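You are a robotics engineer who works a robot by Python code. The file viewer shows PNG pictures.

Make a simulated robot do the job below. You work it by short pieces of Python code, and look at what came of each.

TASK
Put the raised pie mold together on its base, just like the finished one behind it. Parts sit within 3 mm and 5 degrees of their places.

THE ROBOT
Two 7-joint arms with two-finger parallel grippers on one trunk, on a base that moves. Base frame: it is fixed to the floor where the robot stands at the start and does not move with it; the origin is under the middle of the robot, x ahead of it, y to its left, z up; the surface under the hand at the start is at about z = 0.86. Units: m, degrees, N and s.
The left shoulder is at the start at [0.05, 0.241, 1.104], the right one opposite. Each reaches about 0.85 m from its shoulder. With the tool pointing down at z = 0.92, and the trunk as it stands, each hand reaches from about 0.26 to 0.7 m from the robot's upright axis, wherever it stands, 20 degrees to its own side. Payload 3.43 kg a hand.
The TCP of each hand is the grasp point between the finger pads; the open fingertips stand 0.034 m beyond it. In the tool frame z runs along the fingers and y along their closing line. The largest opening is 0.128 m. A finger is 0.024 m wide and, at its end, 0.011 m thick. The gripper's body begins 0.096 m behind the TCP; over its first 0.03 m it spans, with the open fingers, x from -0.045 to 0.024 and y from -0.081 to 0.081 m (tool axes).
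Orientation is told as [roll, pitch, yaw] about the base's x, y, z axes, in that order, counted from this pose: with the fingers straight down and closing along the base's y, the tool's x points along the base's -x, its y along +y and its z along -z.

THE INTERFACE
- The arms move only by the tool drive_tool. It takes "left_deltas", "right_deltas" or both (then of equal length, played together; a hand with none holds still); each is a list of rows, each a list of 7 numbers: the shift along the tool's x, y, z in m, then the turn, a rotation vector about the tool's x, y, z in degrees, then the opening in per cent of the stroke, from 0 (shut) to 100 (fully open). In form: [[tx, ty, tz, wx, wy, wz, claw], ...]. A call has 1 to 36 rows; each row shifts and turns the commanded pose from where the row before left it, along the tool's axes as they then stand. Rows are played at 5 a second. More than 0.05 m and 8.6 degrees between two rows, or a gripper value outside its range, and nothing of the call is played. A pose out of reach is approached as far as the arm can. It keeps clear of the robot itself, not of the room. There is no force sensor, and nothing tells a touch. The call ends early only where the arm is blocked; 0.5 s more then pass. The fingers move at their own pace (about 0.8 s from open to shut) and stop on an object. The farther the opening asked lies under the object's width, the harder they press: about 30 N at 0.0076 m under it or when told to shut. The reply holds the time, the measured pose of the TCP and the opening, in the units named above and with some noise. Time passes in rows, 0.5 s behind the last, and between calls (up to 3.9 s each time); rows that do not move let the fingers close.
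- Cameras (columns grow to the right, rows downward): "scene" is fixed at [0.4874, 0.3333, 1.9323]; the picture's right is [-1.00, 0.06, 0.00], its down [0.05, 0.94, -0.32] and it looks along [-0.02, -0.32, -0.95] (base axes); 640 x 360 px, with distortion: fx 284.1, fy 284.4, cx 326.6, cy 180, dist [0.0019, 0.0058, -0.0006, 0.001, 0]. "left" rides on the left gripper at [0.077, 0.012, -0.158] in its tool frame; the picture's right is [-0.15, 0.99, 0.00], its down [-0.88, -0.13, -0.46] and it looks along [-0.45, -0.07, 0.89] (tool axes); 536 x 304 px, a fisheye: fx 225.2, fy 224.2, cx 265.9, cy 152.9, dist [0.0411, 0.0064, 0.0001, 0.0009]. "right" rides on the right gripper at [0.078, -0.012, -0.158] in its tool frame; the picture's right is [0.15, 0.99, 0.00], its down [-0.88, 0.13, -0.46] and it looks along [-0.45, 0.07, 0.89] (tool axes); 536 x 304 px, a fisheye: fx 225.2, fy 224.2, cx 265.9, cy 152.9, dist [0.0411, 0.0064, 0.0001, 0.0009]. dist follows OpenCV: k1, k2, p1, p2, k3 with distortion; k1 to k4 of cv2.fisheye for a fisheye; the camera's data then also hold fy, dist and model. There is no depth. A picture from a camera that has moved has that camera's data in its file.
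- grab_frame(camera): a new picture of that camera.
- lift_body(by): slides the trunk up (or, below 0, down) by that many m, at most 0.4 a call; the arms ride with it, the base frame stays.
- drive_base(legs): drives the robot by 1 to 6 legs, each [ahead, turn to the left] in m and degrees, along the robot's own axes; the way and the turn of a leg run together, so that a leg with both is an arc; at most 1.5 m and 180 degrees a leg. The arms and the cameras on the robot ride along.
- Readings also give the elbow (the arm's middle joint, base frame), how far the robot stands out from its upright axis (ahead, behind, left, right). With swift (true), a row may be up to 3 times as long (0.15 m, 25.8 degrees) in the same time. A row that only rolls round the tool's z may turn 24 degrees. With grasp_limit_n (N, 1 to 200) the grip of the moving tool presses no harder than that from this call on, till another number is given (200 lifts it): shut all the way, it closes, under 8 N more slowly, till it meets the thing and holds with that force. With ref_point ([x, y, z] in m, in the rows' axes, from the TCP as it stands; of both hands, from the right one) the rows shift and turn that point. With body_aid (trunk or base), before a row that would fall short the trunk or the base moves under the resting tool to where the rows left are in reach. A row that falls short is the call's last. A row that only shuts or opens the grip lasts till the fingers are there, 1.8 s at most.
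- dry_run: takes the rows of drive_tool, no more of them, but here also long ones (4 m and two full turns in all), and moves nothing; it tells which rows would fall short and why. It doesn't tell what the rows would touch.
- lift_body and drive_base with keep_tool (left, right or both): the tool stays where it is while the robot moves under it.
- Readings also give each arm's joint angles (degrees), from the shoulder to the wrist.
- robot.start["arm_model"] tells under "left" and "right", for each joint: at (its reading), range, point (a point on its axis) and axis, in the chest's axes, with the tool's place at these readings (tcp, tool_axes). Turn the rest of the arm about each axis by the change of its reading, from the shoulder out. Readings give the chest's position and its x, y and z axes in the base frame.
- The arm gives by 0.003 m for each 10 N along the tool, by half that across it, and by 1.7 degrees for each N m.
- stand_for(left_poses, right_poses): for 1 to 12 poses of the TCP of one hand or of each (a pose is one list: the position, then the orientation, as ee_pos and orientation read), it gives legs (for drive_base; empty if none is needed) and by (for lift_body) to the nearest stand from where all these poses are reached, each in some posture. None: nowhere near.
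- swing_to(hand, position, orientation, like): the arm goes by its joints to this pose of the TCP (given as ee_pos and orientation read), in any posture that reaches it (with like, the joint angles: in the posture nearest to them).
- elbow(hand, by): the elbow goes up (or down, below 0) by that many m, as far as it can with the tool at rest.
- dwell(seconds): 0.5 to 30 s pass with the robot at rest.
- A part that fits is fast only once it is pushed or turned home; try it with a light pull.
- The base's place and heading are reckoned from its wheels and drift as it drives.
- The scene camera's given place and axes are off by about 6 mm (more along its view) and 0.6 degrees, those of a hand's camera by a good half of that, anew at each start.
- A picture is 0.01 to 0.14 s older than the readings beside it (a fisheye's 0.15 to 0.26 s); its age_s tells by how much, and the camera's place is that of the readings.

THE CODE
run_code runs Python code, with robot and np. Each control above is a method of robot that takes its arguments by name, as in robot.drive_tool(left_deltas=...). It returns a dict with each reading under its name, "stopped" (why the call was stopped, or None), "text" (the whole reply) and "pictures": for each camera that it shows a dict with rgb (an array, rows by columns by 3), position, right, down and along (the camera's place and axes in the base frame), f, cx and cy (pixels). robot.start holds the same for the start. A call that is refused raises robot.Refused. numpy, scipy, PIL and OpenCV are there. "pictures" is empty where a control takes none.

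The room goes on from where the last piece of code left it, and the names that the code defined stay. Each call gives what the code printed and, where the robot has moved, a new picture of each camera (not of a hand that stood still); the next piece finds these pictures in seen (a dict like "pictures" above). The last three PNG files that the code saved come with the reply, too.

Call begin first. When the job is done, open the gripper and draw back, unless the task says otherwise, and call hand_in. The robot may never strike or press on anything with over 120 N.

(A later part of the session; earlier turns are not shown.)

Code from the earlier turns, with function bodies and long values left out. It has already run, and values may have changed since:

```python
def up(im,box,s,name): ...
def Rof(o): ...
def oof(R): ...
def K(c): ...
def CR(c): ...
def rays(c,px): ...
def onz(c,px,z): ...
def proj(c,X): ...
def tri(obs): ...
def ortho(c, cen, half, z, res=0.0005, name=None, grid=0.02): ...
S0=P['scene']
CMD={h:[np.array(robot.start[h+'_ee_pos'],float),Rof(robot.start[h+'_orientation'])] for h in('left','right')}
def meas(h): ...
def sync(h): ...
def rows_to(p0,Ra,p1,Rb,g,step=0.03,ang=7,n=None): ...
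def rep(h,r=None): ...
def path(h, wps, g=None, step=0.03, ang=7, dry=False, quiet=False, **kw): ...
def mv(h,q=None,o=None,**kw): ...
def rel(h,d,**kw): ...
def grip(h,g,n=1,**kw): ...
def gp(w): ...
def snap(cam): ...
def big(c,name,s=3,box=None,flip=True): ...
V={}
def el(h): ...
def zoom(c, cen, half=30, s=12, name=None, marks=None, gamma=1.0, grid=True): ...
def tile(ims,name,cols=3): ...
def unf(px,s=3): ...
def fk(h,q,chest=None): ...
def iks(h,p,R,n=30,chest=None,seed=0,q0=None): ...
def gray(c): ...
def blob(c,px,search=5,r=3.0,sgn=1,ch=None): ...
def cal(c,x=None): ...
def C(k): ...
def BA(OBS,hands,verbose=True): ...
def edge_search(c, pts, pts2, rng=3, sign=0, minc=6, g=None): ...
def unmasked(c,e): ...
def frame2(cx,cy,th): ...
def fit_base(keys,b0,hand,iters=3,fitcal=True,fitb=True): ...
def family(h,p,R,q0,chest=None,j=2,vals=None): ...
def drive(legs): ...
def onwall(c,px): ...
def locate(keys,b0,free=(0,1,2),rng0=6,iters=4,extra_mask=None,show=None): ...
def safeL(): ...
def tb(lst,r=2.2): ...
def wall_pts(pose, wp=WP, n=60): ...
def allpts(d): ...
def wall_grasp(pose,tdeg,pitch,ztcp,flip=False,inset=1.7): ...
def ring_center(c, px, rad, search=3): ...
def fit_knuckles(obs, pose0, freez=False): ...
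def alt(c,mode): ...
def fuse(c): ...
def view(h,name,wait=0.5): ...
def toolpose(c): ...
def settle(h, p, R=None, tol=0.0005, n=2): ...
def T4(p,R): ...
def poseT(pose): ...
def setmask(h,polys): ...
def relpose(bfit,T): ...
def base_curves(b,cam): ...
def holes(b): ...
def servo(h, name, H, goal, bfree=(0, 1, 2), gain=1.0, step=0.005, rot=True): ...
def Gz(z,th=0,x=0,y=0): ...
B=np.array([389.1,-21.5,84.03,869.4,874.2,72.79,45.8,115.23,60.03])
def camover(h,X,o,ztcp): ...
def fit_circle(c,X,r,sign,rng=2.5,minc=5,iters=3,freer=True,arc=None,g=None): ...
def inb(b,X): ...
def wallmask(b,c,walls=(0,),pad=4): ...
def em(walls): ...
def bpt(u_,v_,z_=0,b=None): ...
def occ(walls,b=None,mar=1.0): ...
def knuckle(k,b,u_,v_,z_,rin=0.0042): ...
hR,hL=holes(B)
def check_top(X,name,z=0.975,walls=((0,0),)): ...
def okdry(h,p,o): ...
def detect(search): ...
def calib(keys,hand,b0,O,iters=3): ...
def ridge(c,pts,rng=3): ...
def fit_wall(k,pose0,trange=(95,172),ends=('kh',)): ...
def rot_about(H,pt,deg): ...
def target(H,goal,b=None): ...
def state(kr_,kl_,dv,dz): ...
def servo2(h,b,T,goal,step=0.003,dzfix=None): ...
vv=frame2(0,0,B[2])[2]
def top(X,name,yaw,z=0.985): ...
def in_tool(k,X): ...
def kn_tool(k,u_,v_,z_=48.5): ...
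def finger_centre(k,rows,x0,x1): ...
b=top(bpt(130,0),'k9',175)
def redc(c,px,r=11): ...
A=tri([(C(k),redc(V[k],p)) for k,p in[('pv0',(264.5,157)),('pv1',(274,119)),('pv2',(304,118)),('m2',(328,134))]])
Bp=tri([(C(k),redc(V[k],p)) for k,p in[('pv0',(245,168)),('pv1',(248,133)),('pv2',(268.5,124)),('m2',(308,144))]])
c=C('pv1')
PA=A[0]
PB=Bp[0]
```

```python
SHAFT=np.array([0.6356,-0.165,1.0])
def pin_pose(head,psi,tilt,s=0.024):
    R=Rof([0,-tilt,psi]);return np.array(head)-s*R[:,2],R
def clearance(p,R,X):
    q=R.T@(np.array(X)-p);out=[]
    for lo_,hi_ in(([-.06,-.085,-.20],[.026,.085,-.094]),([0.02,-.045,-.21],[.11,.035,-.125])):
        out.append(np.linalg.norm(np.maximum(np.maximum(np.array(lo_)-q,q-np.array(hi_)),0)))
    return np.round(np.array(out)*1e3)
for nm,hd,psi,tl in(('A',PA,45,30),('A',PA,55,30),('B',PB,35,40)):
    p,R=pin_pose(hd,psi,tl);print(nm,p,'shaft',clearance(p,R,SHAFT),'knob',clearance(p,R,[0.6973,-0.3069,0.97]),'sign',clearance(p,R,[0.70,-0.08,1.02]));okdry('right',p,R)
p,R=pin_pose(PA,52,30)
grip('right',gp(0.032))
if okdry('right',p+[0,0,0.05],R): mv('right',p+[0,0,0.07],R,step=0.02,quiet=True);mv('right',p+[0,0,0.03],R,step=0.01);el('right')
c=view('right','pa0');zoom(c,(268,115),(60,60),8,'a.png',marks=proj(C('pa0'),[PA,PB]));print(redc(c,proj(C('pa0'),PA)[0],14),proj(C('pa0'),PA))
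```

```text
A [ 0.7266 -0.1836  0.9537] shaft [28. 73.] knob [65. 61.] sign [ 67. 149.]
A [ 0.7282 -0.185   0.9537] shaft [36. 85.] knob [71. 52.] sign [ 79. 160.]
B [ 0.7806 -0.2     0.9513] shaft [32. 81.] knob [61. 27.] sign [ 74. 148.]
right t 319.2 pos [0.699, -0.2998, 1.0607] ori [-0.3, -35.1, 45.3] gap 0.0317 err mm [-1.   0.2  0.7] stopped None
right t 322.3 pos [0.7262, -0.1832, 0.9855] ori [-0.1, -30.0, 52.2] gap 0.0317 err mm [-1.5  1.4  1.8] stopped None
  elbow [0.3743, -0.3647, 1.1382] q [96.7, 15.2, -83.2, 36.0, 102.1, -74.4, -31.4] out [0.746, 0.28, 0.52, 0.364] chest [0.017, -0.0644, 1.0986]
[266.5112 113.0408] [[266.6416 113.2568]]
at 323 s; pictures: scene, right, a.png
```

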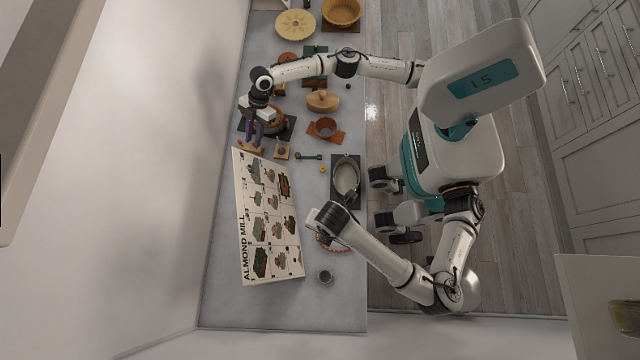

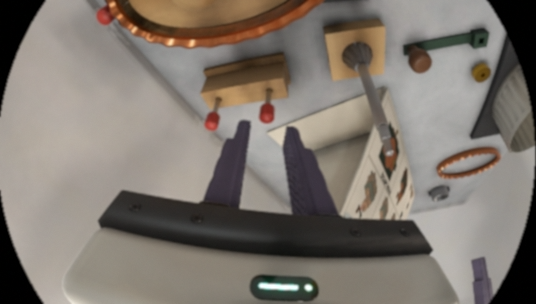

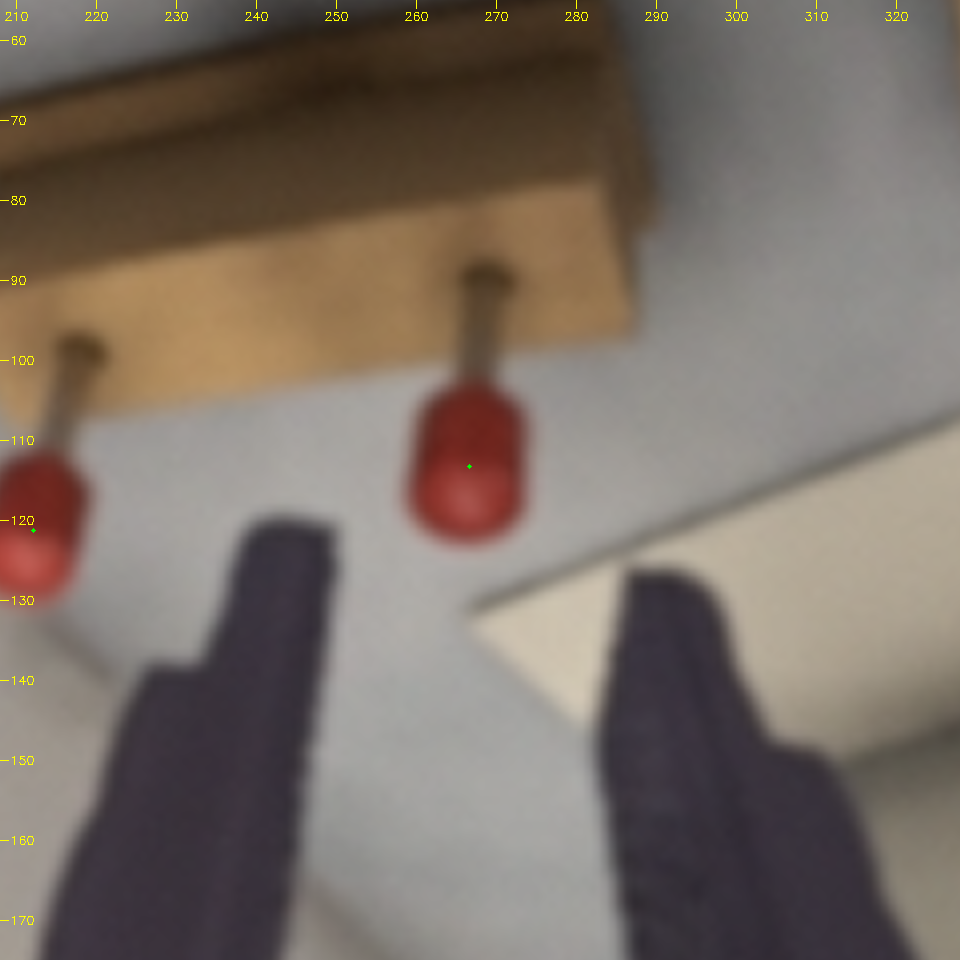

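```python
def head_in_tool(k,guess,z):
    c=C(k);px=redc(c,proj(c,guess)[0],15);X=onz(c,px,z)[0];return X,in_tool(k,X),px
mv('right',p,R,step=0.008);view('right','pa1');X,q,px=head_in_tool('pa1',PA,0.933);print(X,q,px)
fc=finger_centre('pa1',range(156,196,5),(238,256),(276,296));print(np.round(fc,1).T)
zoom(V['pa1'],(268,125),(45,50),9,'a.png');
```

```text
right t 323.8 pos [0.7283, -0.1841, 0.9543] ori [-0.2, -30.0, 52.1] gap 0.0317 err mm [0.6 0.5 0.6] stopped None
[ 0.7352 -0.1758  0.933 ] [ 1.79 -0.9  23.84] [265.8969 137.2083]
[[  0.6   0.5   0.6   0.7   0.5   0.4   0.6   0.7]
 [ 33.8  33.5  33.3  33.4  33.2  33.4  33.2  33.4]
 [ 18.4   9.    0.5  -7.4 -14.9 -21.8 -28.3 -34.3]]
at 324 s; pictures: scene, right, a.png
```

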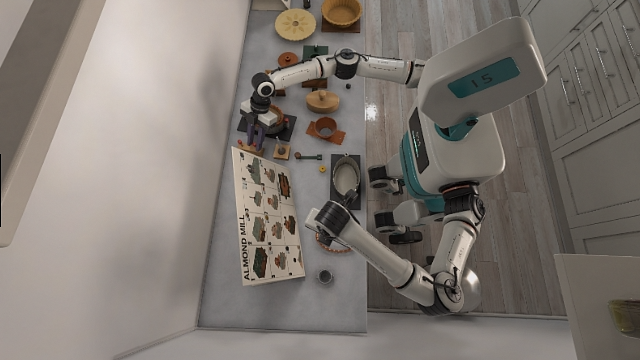

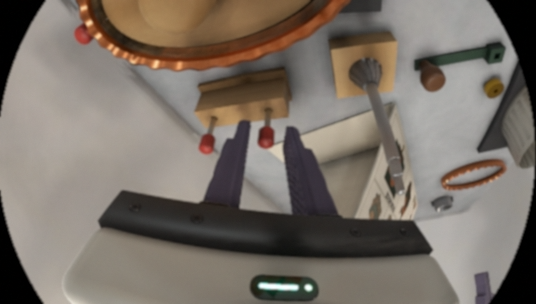

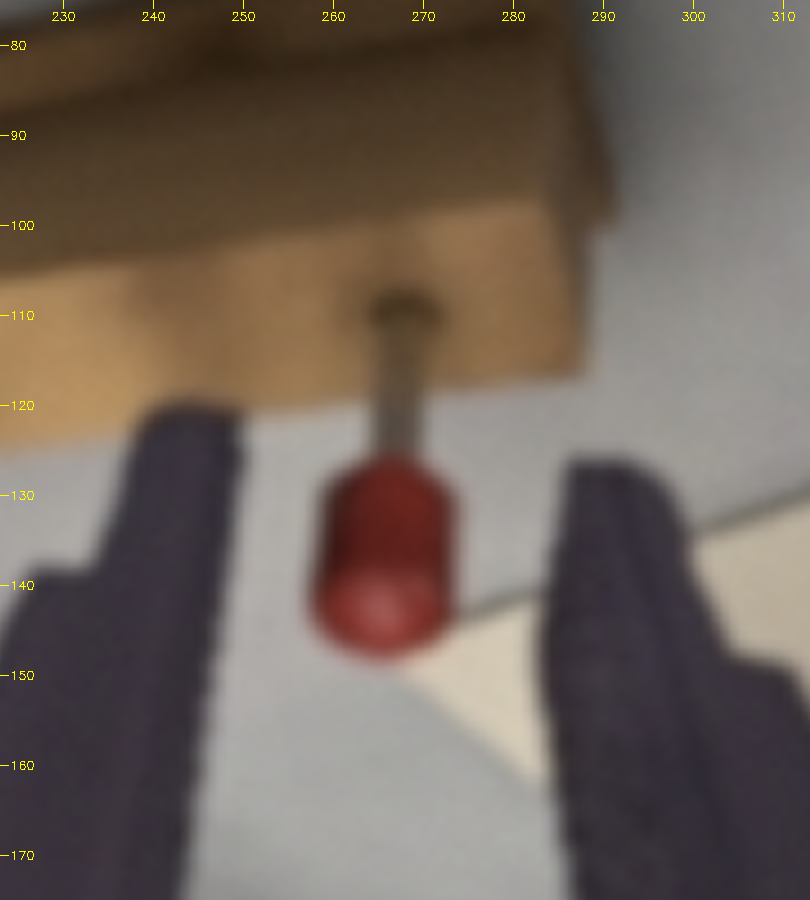

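```python
rel('right',R[:,1]*-0.0009,quiet=True)
grip('right',gp(0.019));grip('right',0,2);view('right','pa2')
rel('right',[0,0,0.012],step=0.004);view('right','pa3')
rel('right',[0,0,0.04],step=0.008);view('right','pa4')
tile([zoom(V[k],(268,115),(35,50),8) for k in('pa2','pa3','pa4')],'a.png',3)
```

```text
right t 325.7 pos [0.7288, -0.1842, 0.9545] ori [-0.2, -29.9, 52.2] gap 0.0186 err mm [0.4 1.  0.8] stopped None
right t 326.7 pos [0.7288, -0.1842, 0.9545] ori [-0.1, -29.9, 52.1] gap 0.0133 err mm [0.4 1.  0.8] stopped None
right t 328.1 pos [0.728, -0.1833, 0.9667] ori [-0.1, -29.9, 52.2] gap 0.0133 err mm [-0.4  1.9  1. ] stopped None
right t 330.0 pos [0.7281, -0.184, 1.0062] ori [-0.1, -29.9, 52.2] gap 0.0133 err mm [-0.3  1.2  0.5] stopped None
at 331 s; pictures: scene, right, a.png
```

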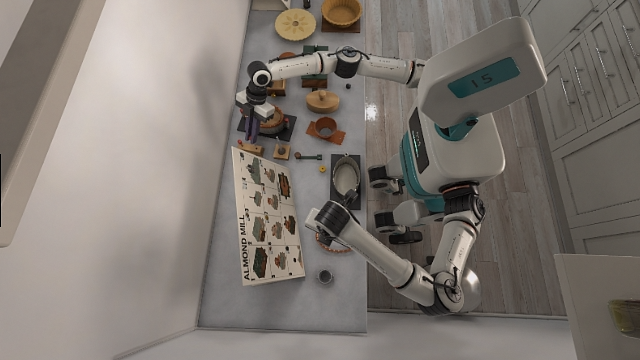

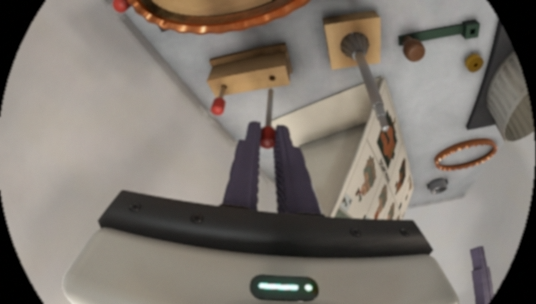

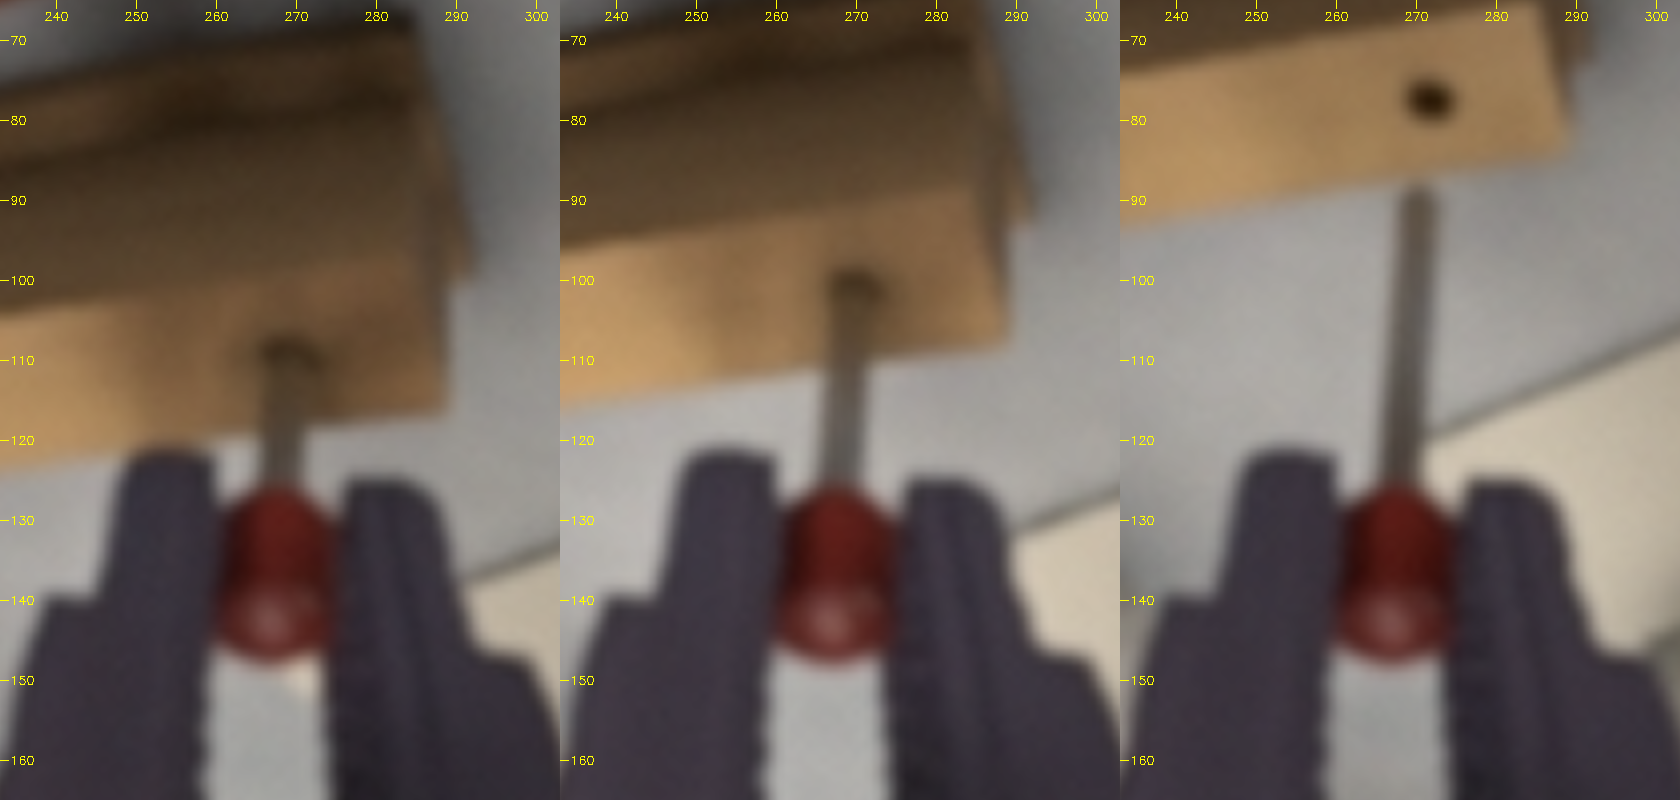

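```python
pa_R=CMD['right'][1].copy()
mv('right',[0.70,-0.23,1.09],step=0.02,dry=True)
path('right',[([0.715,-0.20,1.06],None),([0.66,-0.25,1.10],None),([0.52,-0.22,1.09],[0,-30,70]),([0.42,-0.08,1.06],[0,-30,84])],step=0.025);el('right')
Rp=Rof([0,-30,84])
# pin in tool: head centre and downward axis
HEAD=np.array([0.0015,0.00055,0.024]);AX=Rp.T@np.array([0,0,-1.])
TIP=HEAD+AX*0.068
kL=bpt(95.4,0.6,48.5);kR=bpt(-94.1,0.4,48.5)
q=kL+[0,0,0.02]-Rp@TIP;print(q)
if okdry('right',q+[0,0,0.03],Rp): mv('right',q+[0,0,0.03],Rp,step=0.02);mv('right',q,step=0.01);el('right')
mv('left',[0.47,0.20,1.05],[0,0,0],quiet=True);mv('left',[0.47,0.19,0.95],[0,0,0]);el('left');safeL()
view('right','i0');view('left','i0l')
tile([zoom(V['i0'],(268,100),(45,60),8,gamma=0.8),zoom(V['i0l'],proj(C('i0l'),kL+[0,0,0.03])[0],(60,60),8,gamma=0.8)],'a.png',2)
```

```text
every row is in reach
right t 335.0 pos [0.4209, -0.08, 1.0592] ori [-0.2, -30.4, 84.1] gap 0.0134 err mm [ 0.9  0.  -0.8] stopped None
  elbow [0.3214, -0.4707, 1.179] q [105.2, 36.6, -78.2, 108.5, 112.7, -75.3, -7.7] out [0.524, 0.28, 0.521, 0.474] chest [0.0176, -0.0662, 1.1046]
[0.3977 0.0619 1.027 ]
right t 337.1 pos [0.3965, 0.0615, 1.0567] ori [-0.1, -30.1, 84.0] gap 0.0134 err mm [-1.2 -0.4 -0.3] stopped None
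right t 338.0 pos [0.3958, 0.0619, 1.0252] ori [-0.1, -30.1, 84.0] gap 0.0134 err mm [-1.9  0.  -1.8] stopped None
  elbow [0.3637, -0.3529, 1.1932] q [106.0, 12.8, -83.8, 100.2, 104.0, -66.6, 6.2] out [0.524, 0.28, 0.521, 0.341] chest [0.0173, -0.0646, 1.1037]
left t 341.5 pos [0.4689, 0.1883, 0.9501] ori [0.1, -0.2, -0.3] gap 0.0001 err mm [-1.1 -1.7  0.1] stopped None
  elbow [0.2607, 0.4048, 1.1781] q [111.7, 50.7, -103.0, 102.6, -76.0, 91.0, -130.3] out [0.502, 0.28, 0.536, 0.341] chest [0.0164, -0.0648, 1.1019]
at 343 s; pictures: scene, right, left, a.png
```

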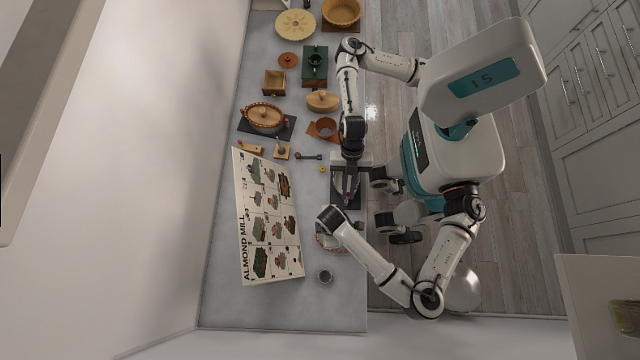

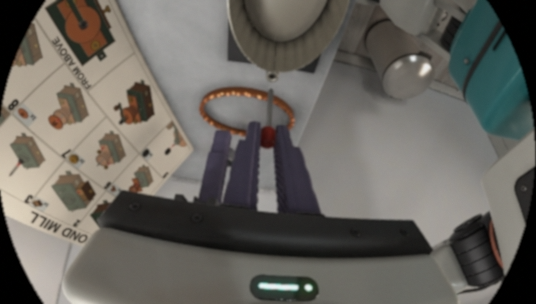

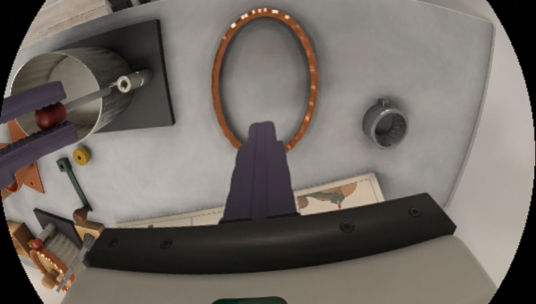

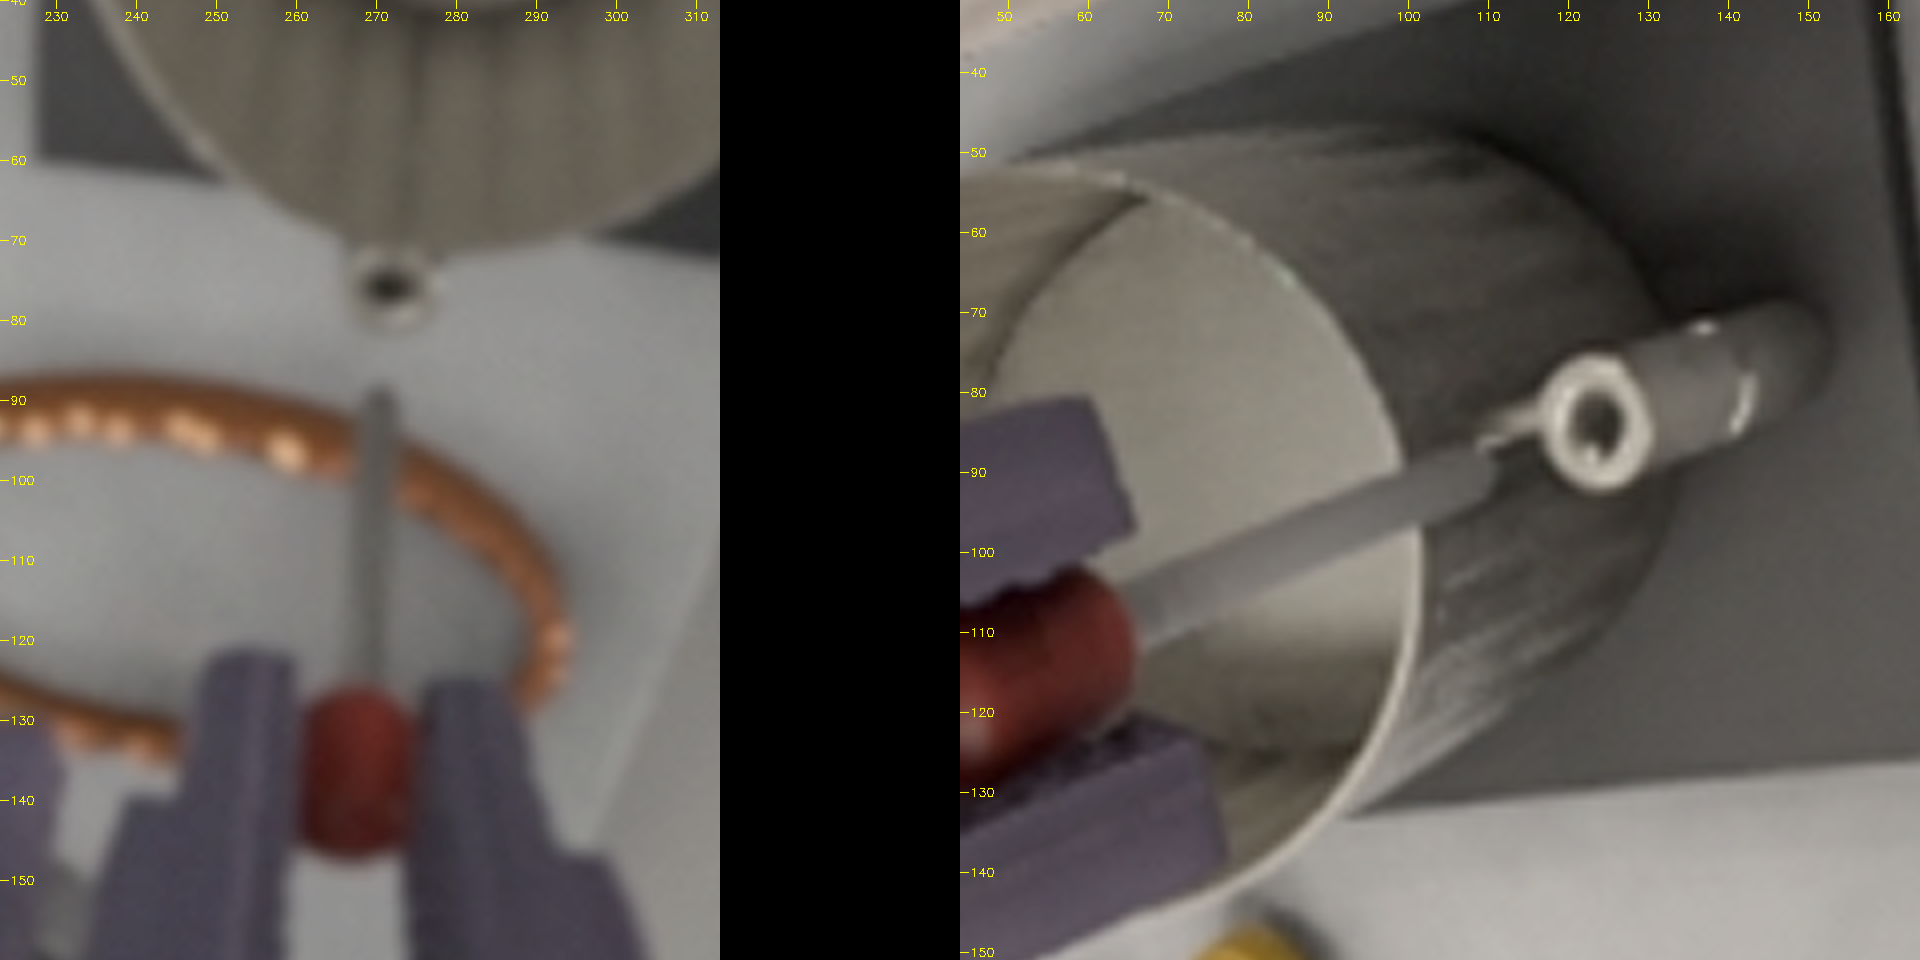

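```python
def pin_state(kr_,kl_,tipr,tipl,knr,knl,headl=None):
    cr,cl=C(kr_),C(kl_)
    kn,e1=tri([(cr,blob(cr,knr,2,2.4)[0]),(cl,knl)]);tp,e2=tri([(cr,tipr),(cl,tipl)])
    print('knuckle',inb(B,kn),e1,'tip',inb(B,tp),e2,'\n tip-knuckle',inb(B,tp)-inb(B,kn),'tip in tool',in_tool(kr_,tp))
    if headl is not None:
        hd,e3=tri([(cr,redc(cr,(267.5,136.5),14)),(cl,redc(cl,headl,20))]);print(' head-tip',inb(B,hd)-inb(B,tp),e3,'head in tool',in_tool(kr_,hd))
    return kn,tp
kn,tp=pin_state('i0','i0l',(270.4,89.5),(109,91),(271.8,76),(123.5,84),(52,115))
```

```text
knuckle [94.52  0.5  47.85] [array([-0.5, -0. ]), array([-0.2, -0.6])] tip [94.75  0.04 71.58] [array([-1.1, -0. ]), array([-0.4, -1.4])] 
 tip-knuckle [ 0.23 -0.46 23.73] tip in tool [34.43 -1.85 78.85]
 head-tip [-0.44  1.13 64.13] [array([-1.5, -0. ]), array([-0.8, -2.1])] head in tool [ 2.66 -0.8  23.15]
at 343 s; pictures: none, as the robot has not moved
```

```python
rel('right',[0,0,-0.0195]+vv*0.0003,step=0.007);view('right','i1');view('left','i1l')
tile([zoom(V['i1'],(271,90),(22,22),18,gamma=0.8),zoom(V['i1l'],(118,86),(22,22),18,gamma=0.8)],'a.png',2)
```

```text
right t 343.6 pos [0.3966, 0.0623, 1.0074] ori [-0.1, -30.1, 84.0] gap 0.0134 err mm [-0.8  0.4 -0.1] stopped None
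at 345 s; pictures: scene, right, a.png
```

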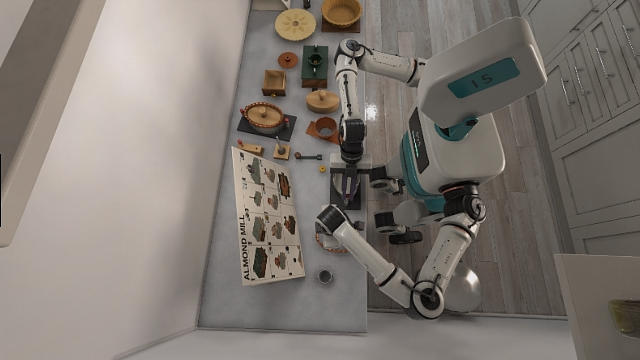

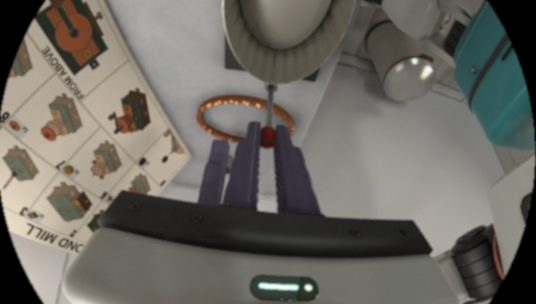

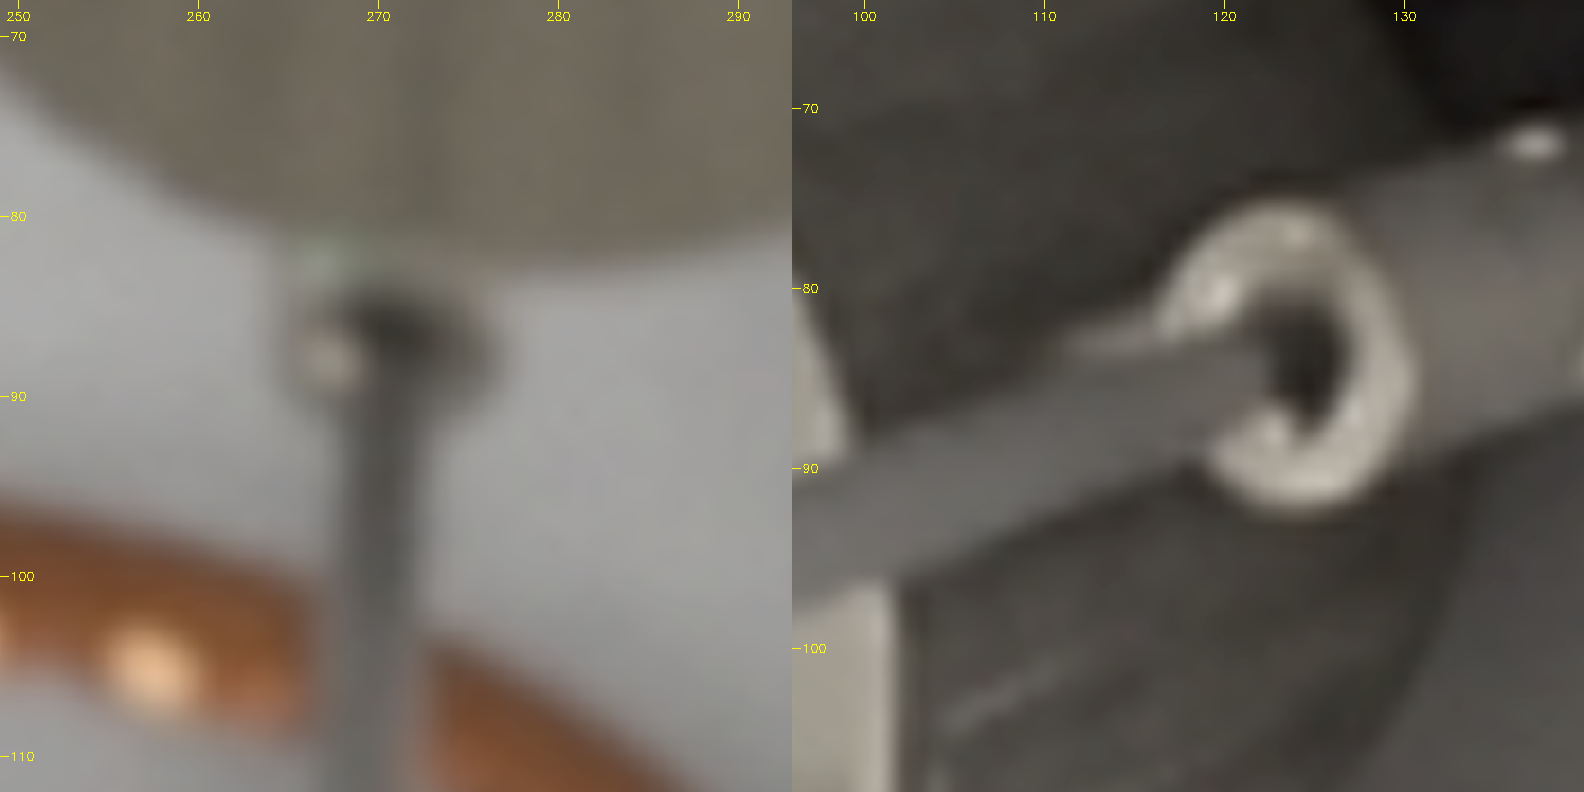

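```python
h0=redc(V['i1'],(267.5,136.5),14);print(h0)
for d in(0.009,0.012,0.012,0.008,0.007):
    rel('right',[0,0,-d],step=0.004);c=view('right','i2');dh=redc(c,(267.5,136.5),14)-h0;print('  slip px',dh)
    if np.abs(dh).max()>1.2 or meas('right')[0][2]-CMD['right'][0][2]>0.0025: break
view('left','i2l')
tile([zoom(V['i2'],(268,120),(40,40),10,gamma=0.8),zoom(V['i2l'],(118,86),(40,40),10,gamma=0.8)],'a.png',2)
```

```text
[267.667  136.7665]
right t 345.4 pos [0.396, 0.0607, 0.999] ori [-0.1, -30.1, 84.0] gap 0.0134 err mm [-1.4 -1.2  0.5] stopped None
  slip px [-0.0573  0.2129]
right t 347.0 pos [0.3972, 0.061, 0.9873] ori [0.0, -30.1, 84.0] gap 0.0134 err mm [-0.2 -0.9  0.8] stopped None
  slip px [-0.0016  1.2489]
at 348 s; pictures: scene, right, a.png
```

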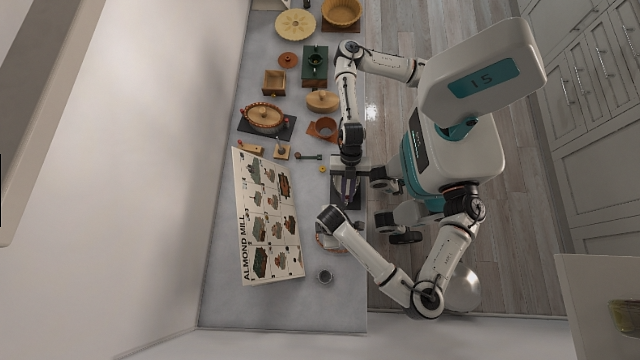

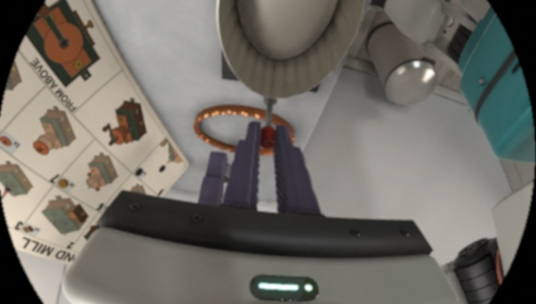

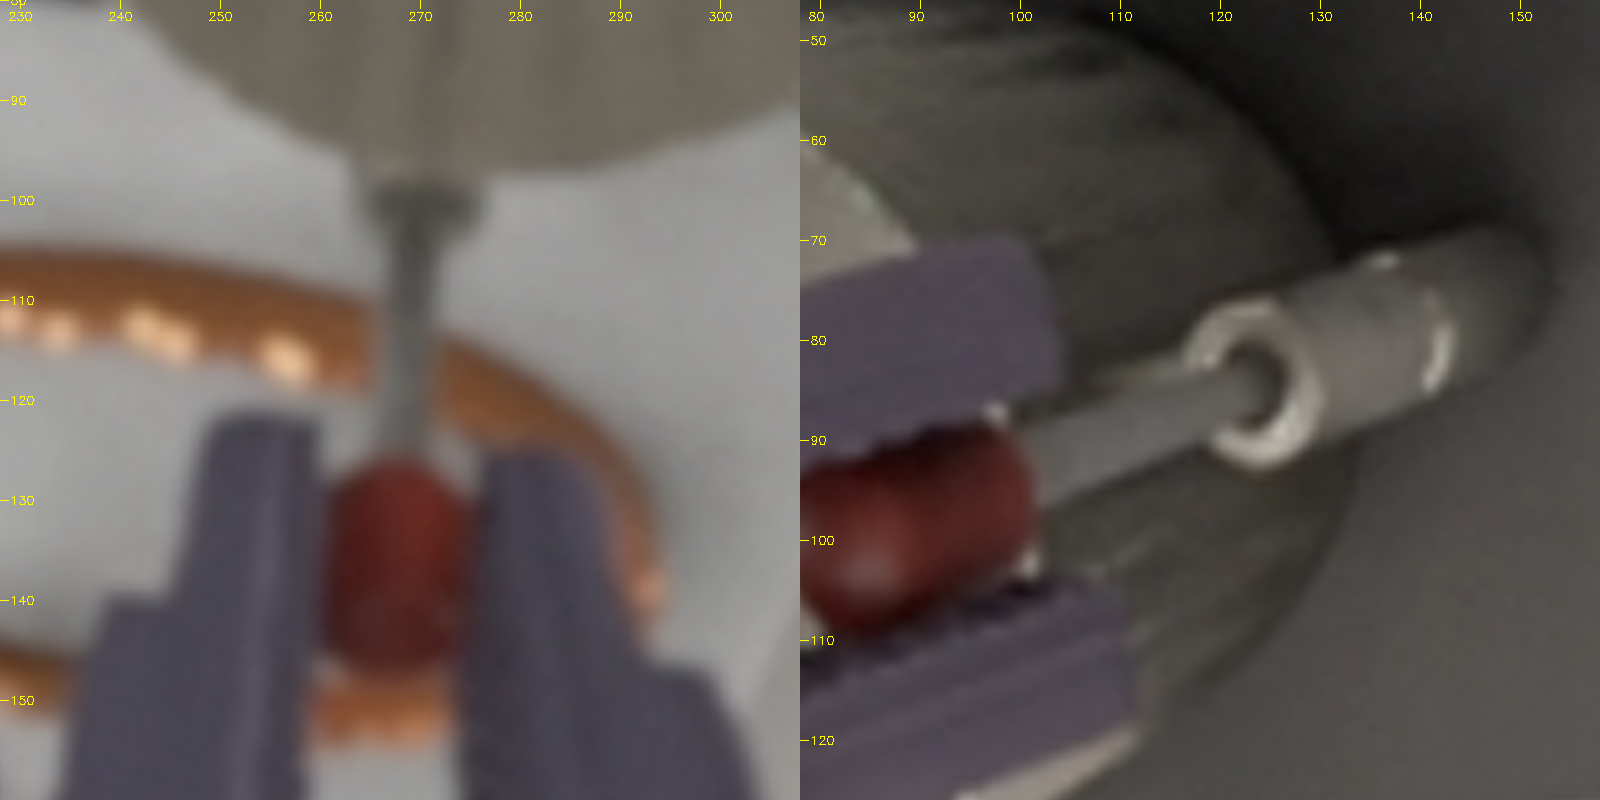

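```python
def head_edge(c,x=268,a=118,b=134):
    im=c['rgb'].astype(float)[:,x-2:x+3].mean(1);w=(im[:,0]-im[:,1])/(im[:,0]+im[:,1]+10);d=np.clip(np.gradient(w)[a:b],0,None);j=d.argmax();s=slice(max(j-2,0),j+3)
    return a+(np.arange(len(d))[s]*d[s]).sum()/d[s].sum()
e0=head_edge(V['i1']);print(e0,head_edge(V['i2']))
for d in(0.010,0.010,0.007):
    rel('right',[0,0,-d],step=0.004);c=view('right','i2');dh=head_edge(c)-e0;print('  slip px',dh)
    if abs(dh)>1.2 or meas('right')[0][2]-CMD['right'][0][2]>0.0025: break
view('left','i2l')
tile([zoom(V['i2'],(268,120),(40,40),10,gamma=0.8),zoom(V['i2l'],(118,86),(40,40),10,gamma=0.8)],'a.png',2)
```

```text
126.24634760404399 126.2520158732722
right t 348.8 pos [0.3965, 0.0615, 0.9776] ori [-0.1, -30.1, 84.0] gap 0.0134 err mm [-0.9 -0.4  1.1] stopped None
  slip px -0.054752184474509136
right t 350.2 pos [0.3973, 0.0614, 0.9665] ori [0.0, -30.1, 84.0] gap 0.0134 err mm [-0.1 -0.5 -0. ] stopped None
  slip px -0.04905699697582122
right t 351.5 pos [0.397, 0.0616, 0.9601] ori [-0.1, -30.2, 84.0] gap 0.0134 err mm [-0.4 -0.3  0.6] stopped None
  slip px 0.44490473464436775
at 353 s; pictures: scene, right, a.png
```

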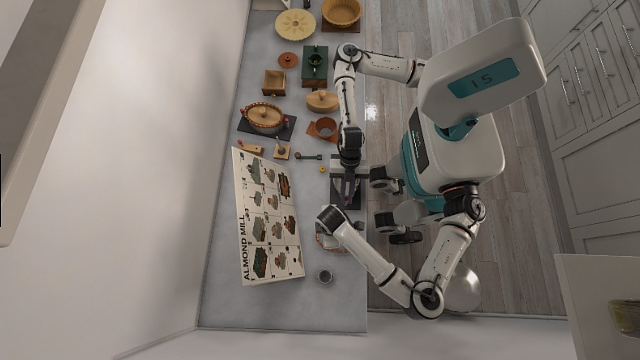

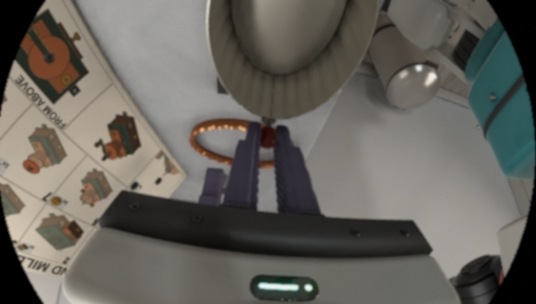

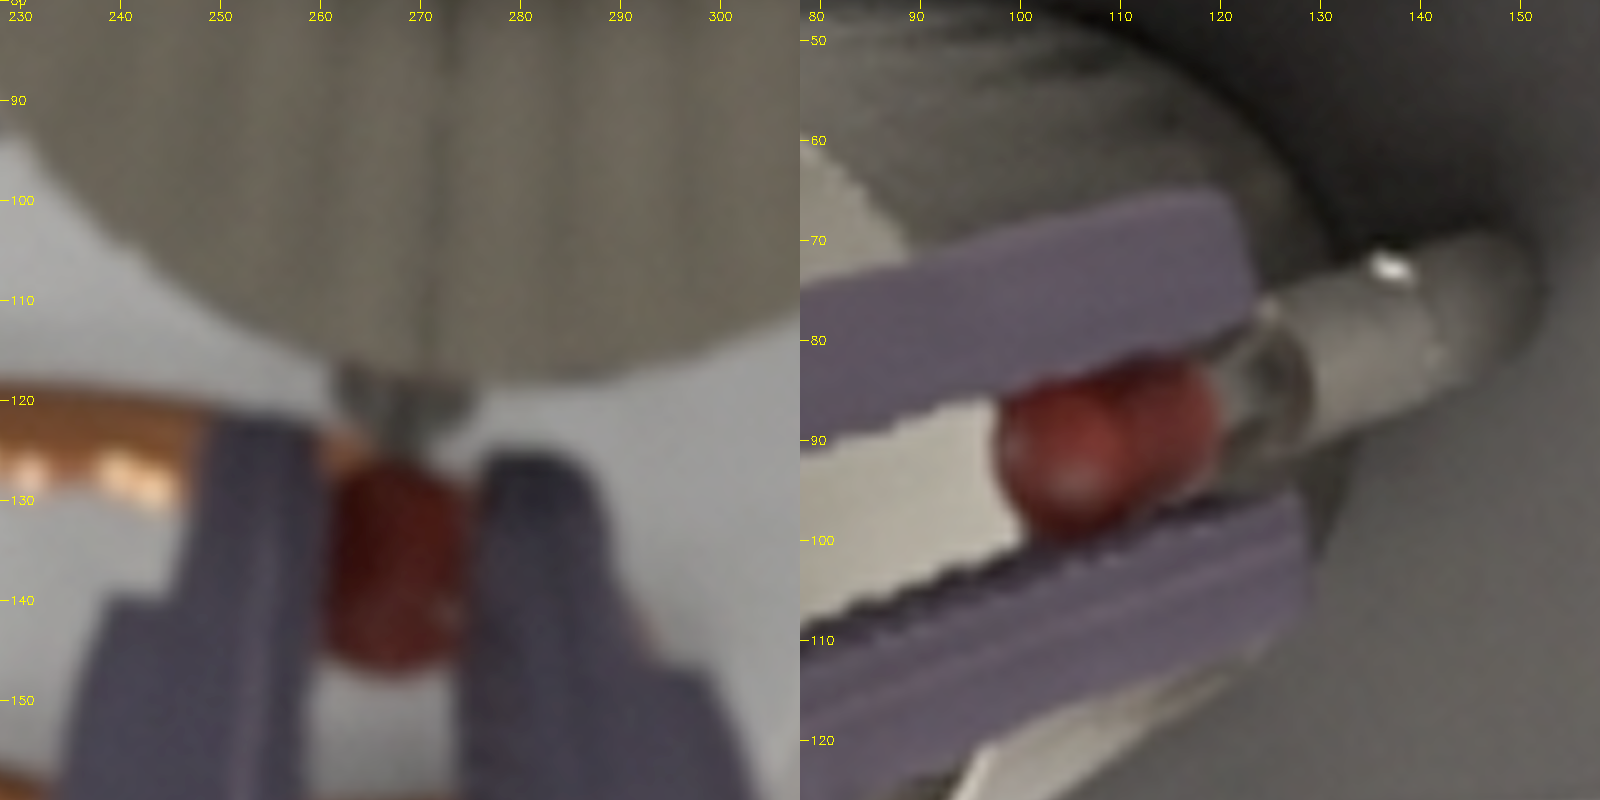

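```python
rel('right',[0,0,-0.003],step=0.002);c=view('right','i2');print('  slip px',head_edge(c)-e0)
grip('right',gp(0.024),2);view('right','i3');view('left','i3l')
cr,cl=C('i3'),C('i3l');g=bpt(95,0,57.5)
hd,e=tri([(cr,redc(cr,proj(cr,g)[0],14)),(cl,redc(cl,proj(cl,g)[0],16))]);print(inb(B,hd),e)
tile([zoom(V['i3'],(268,120),(40,40),10,gamma=0.8),zoom(V['i3l'],(118,86),(40,40),10,gamma=0.8)],'a.png',2)
```

```text
right t 353.2 pos [0.3975, 0.0624, 0.9578] ori [0.0, -30.1, 84.0] gap 0.0134 err mm [0.1 0.5 1.3] stopped None
  slip px 0.5023882172148575
right t 354.7 pos [0.3975, 0.0624, 0.9578] ori [0.0, -30.1, 84.0] gap 0.0246 err mm [0.1 0.5 1.3] stopped None
[95.16  0.17 59.08] [array([-0.5, -0. ]), array([-0.1, -0.5])]
at 356 s; pictures: scene, right, a.png
```

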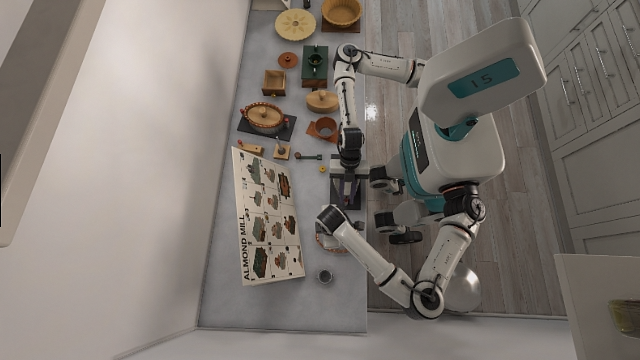

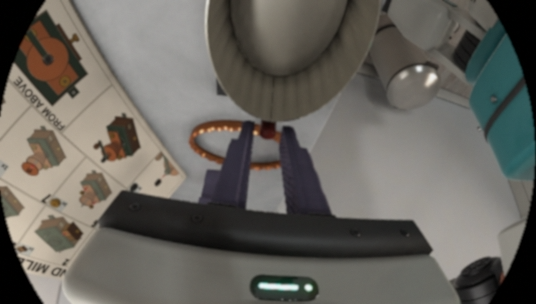

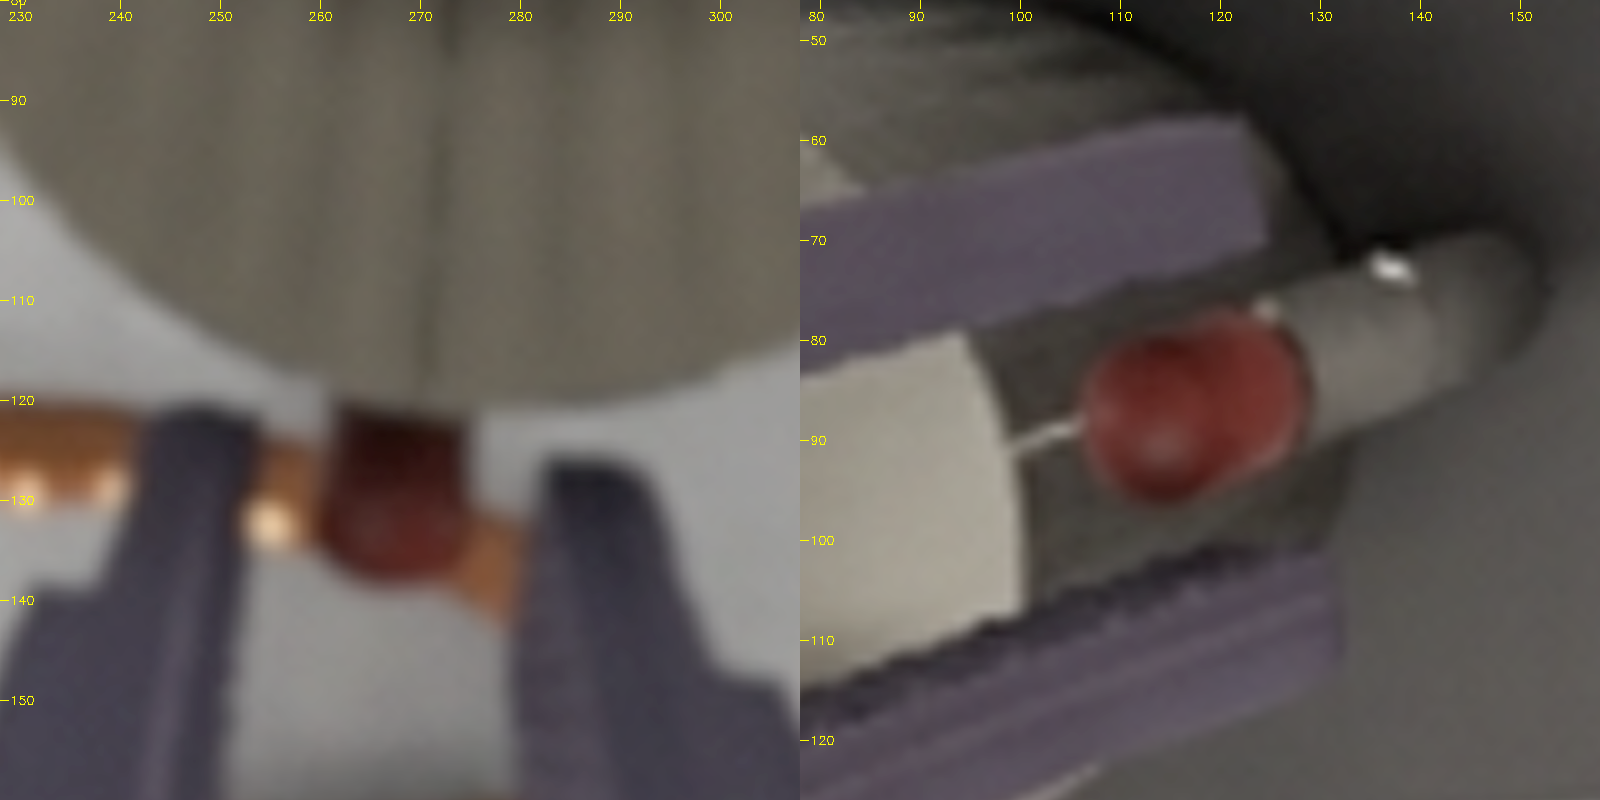

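```python
rel('right',[0,0,0.03],step=0.01,quiet=True);grip('right',gp(0.032))
path('right',[([0.40,0.03,1.05],None),([0.45,-0.12,1.07],[0,-30,70]),([0.58,-0.24,1.09],[0,-35,40])]);el('right')
for psi,tl in((35,40),(28,36),(30,35),(35,37),(25,34)):
    p,R=pin_pose(PB,psi,tl);print(psi,tl,p,'shaft',clearance(p,R,SHAFT),'knob',clearance(p,R,[0.6973,-0.3069,0.97]),'sign',clearance(p,R,[0.70,-0.08,1.02]),okdry('right',p+[0,0,0.055],R),okdry('right',p,R))
```

```text
right t 357.3 pos [0.3964, 0.0615, 0.9876] ori [0.0, -30.1, 84.0] gap 0.0328 err mm [-1.  -0.4  1.1] stopped None
right t 360.8 pos [0.58, -0.2394, 1.0896] ori [0.1, -35.1, 40.4] gap 0.0328 err mm [ 0.   0.6 -0.4] stopped None
  elbow [0.2793, -0.5253, 1.179] q [110.2, 49.0, -84.7, 93.7, 100.5, -74.7, 7.9] out [0.601, 0.28, 0.537, 0.527] chest [0.018, -0.065, 1.1011]
35 40 [ 0.7806 -0.2     0.9513] shaft [32. 81.] knob [61. 27.] sign [ 74. 148.] True True
28 36 [ 0.7808 -0.1977  0.9523] shaft [39. 65.] knob [65. 39.] sign [ 64. 132.] True True
30 35 [ 0.7814 -0.198   0.9526] shaft [40. 70.] knob [69. 38.] sign [ 66. 134.] True True
35 37 [ 0.7814 -0.1994  0.9521] shaft [37. 81.] knob [68. 32.] sign [ 72. 145.] True True
25 34 [ 0.7811 -0.1968  0.9528] shaft [46. 59.] knob [67. 46.] sign [ 60. 125.] True True
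at 361 s; pictures: scene, right
```

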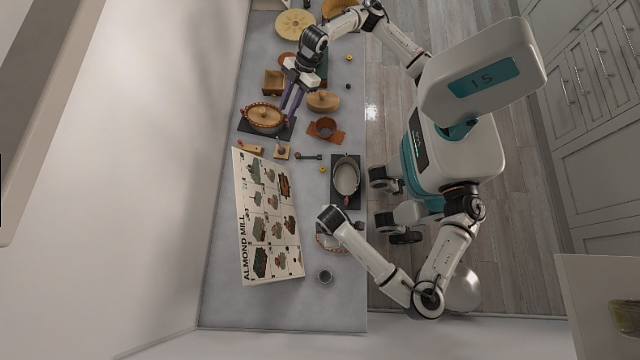

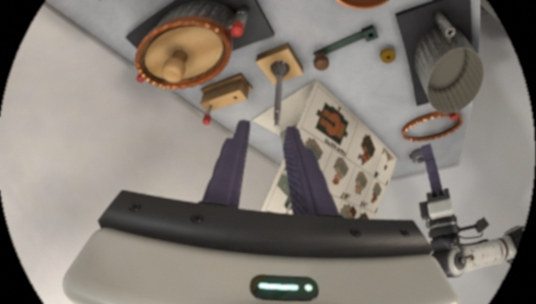

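```python
p,R=pin_pose(PB,28,36)
path('right',[([0.70,-0.225,1.07],R),(p+[-0.005,0,0.06],R),(p+[0,0,0.03],R)],step=0.015);el('right')
view('right','pb0');X,q,px=head_in_tool('pb0',PB,0.933);print(X,q,px)
if np.linalg.norm(X-PB)<0.004:
    mv('right',p,R,step=0.008);view('right','pb1');X,q,px=head_in_tool('pb1',PB,0.933);print(X,q,px)
    zoom(V['pb1'],(268,125),(45,50),9,'a.png');
```

```text
right t 365.1 pos [0.7812, -0.1966, 0.9836] ori [-0.1, -35.9, 28.0] gap 0.0328 err mm [0.4 1.1 1.3] stopped None
  elbow [0.3761, -0.3534, 1.1331] q [95.3, 12.8, -84.9, 33.9, 91.7, -62.1, -6.9] out [0.801, 0.28, 0.537, 0.351] chest [0.0164, -0.0647, 1.1041]
[ 0.7937 -0.1911  0.933 ] [18.5  -1.   49.04] [268.2024 111.4443]
right t 366.8 pos [0.7823, -0.1983, 0.9529] ori [-0.1, -36.0, 27.8] gap 0.0328 err mm [ 1.5 -0.6  0.6] stopped None
[ 0.7944 -0.1902  0.933 ] [-0.03  0.77 24.35] [267.4221 139.0556]
at 367 s; pictures: scene, right, a.png
```

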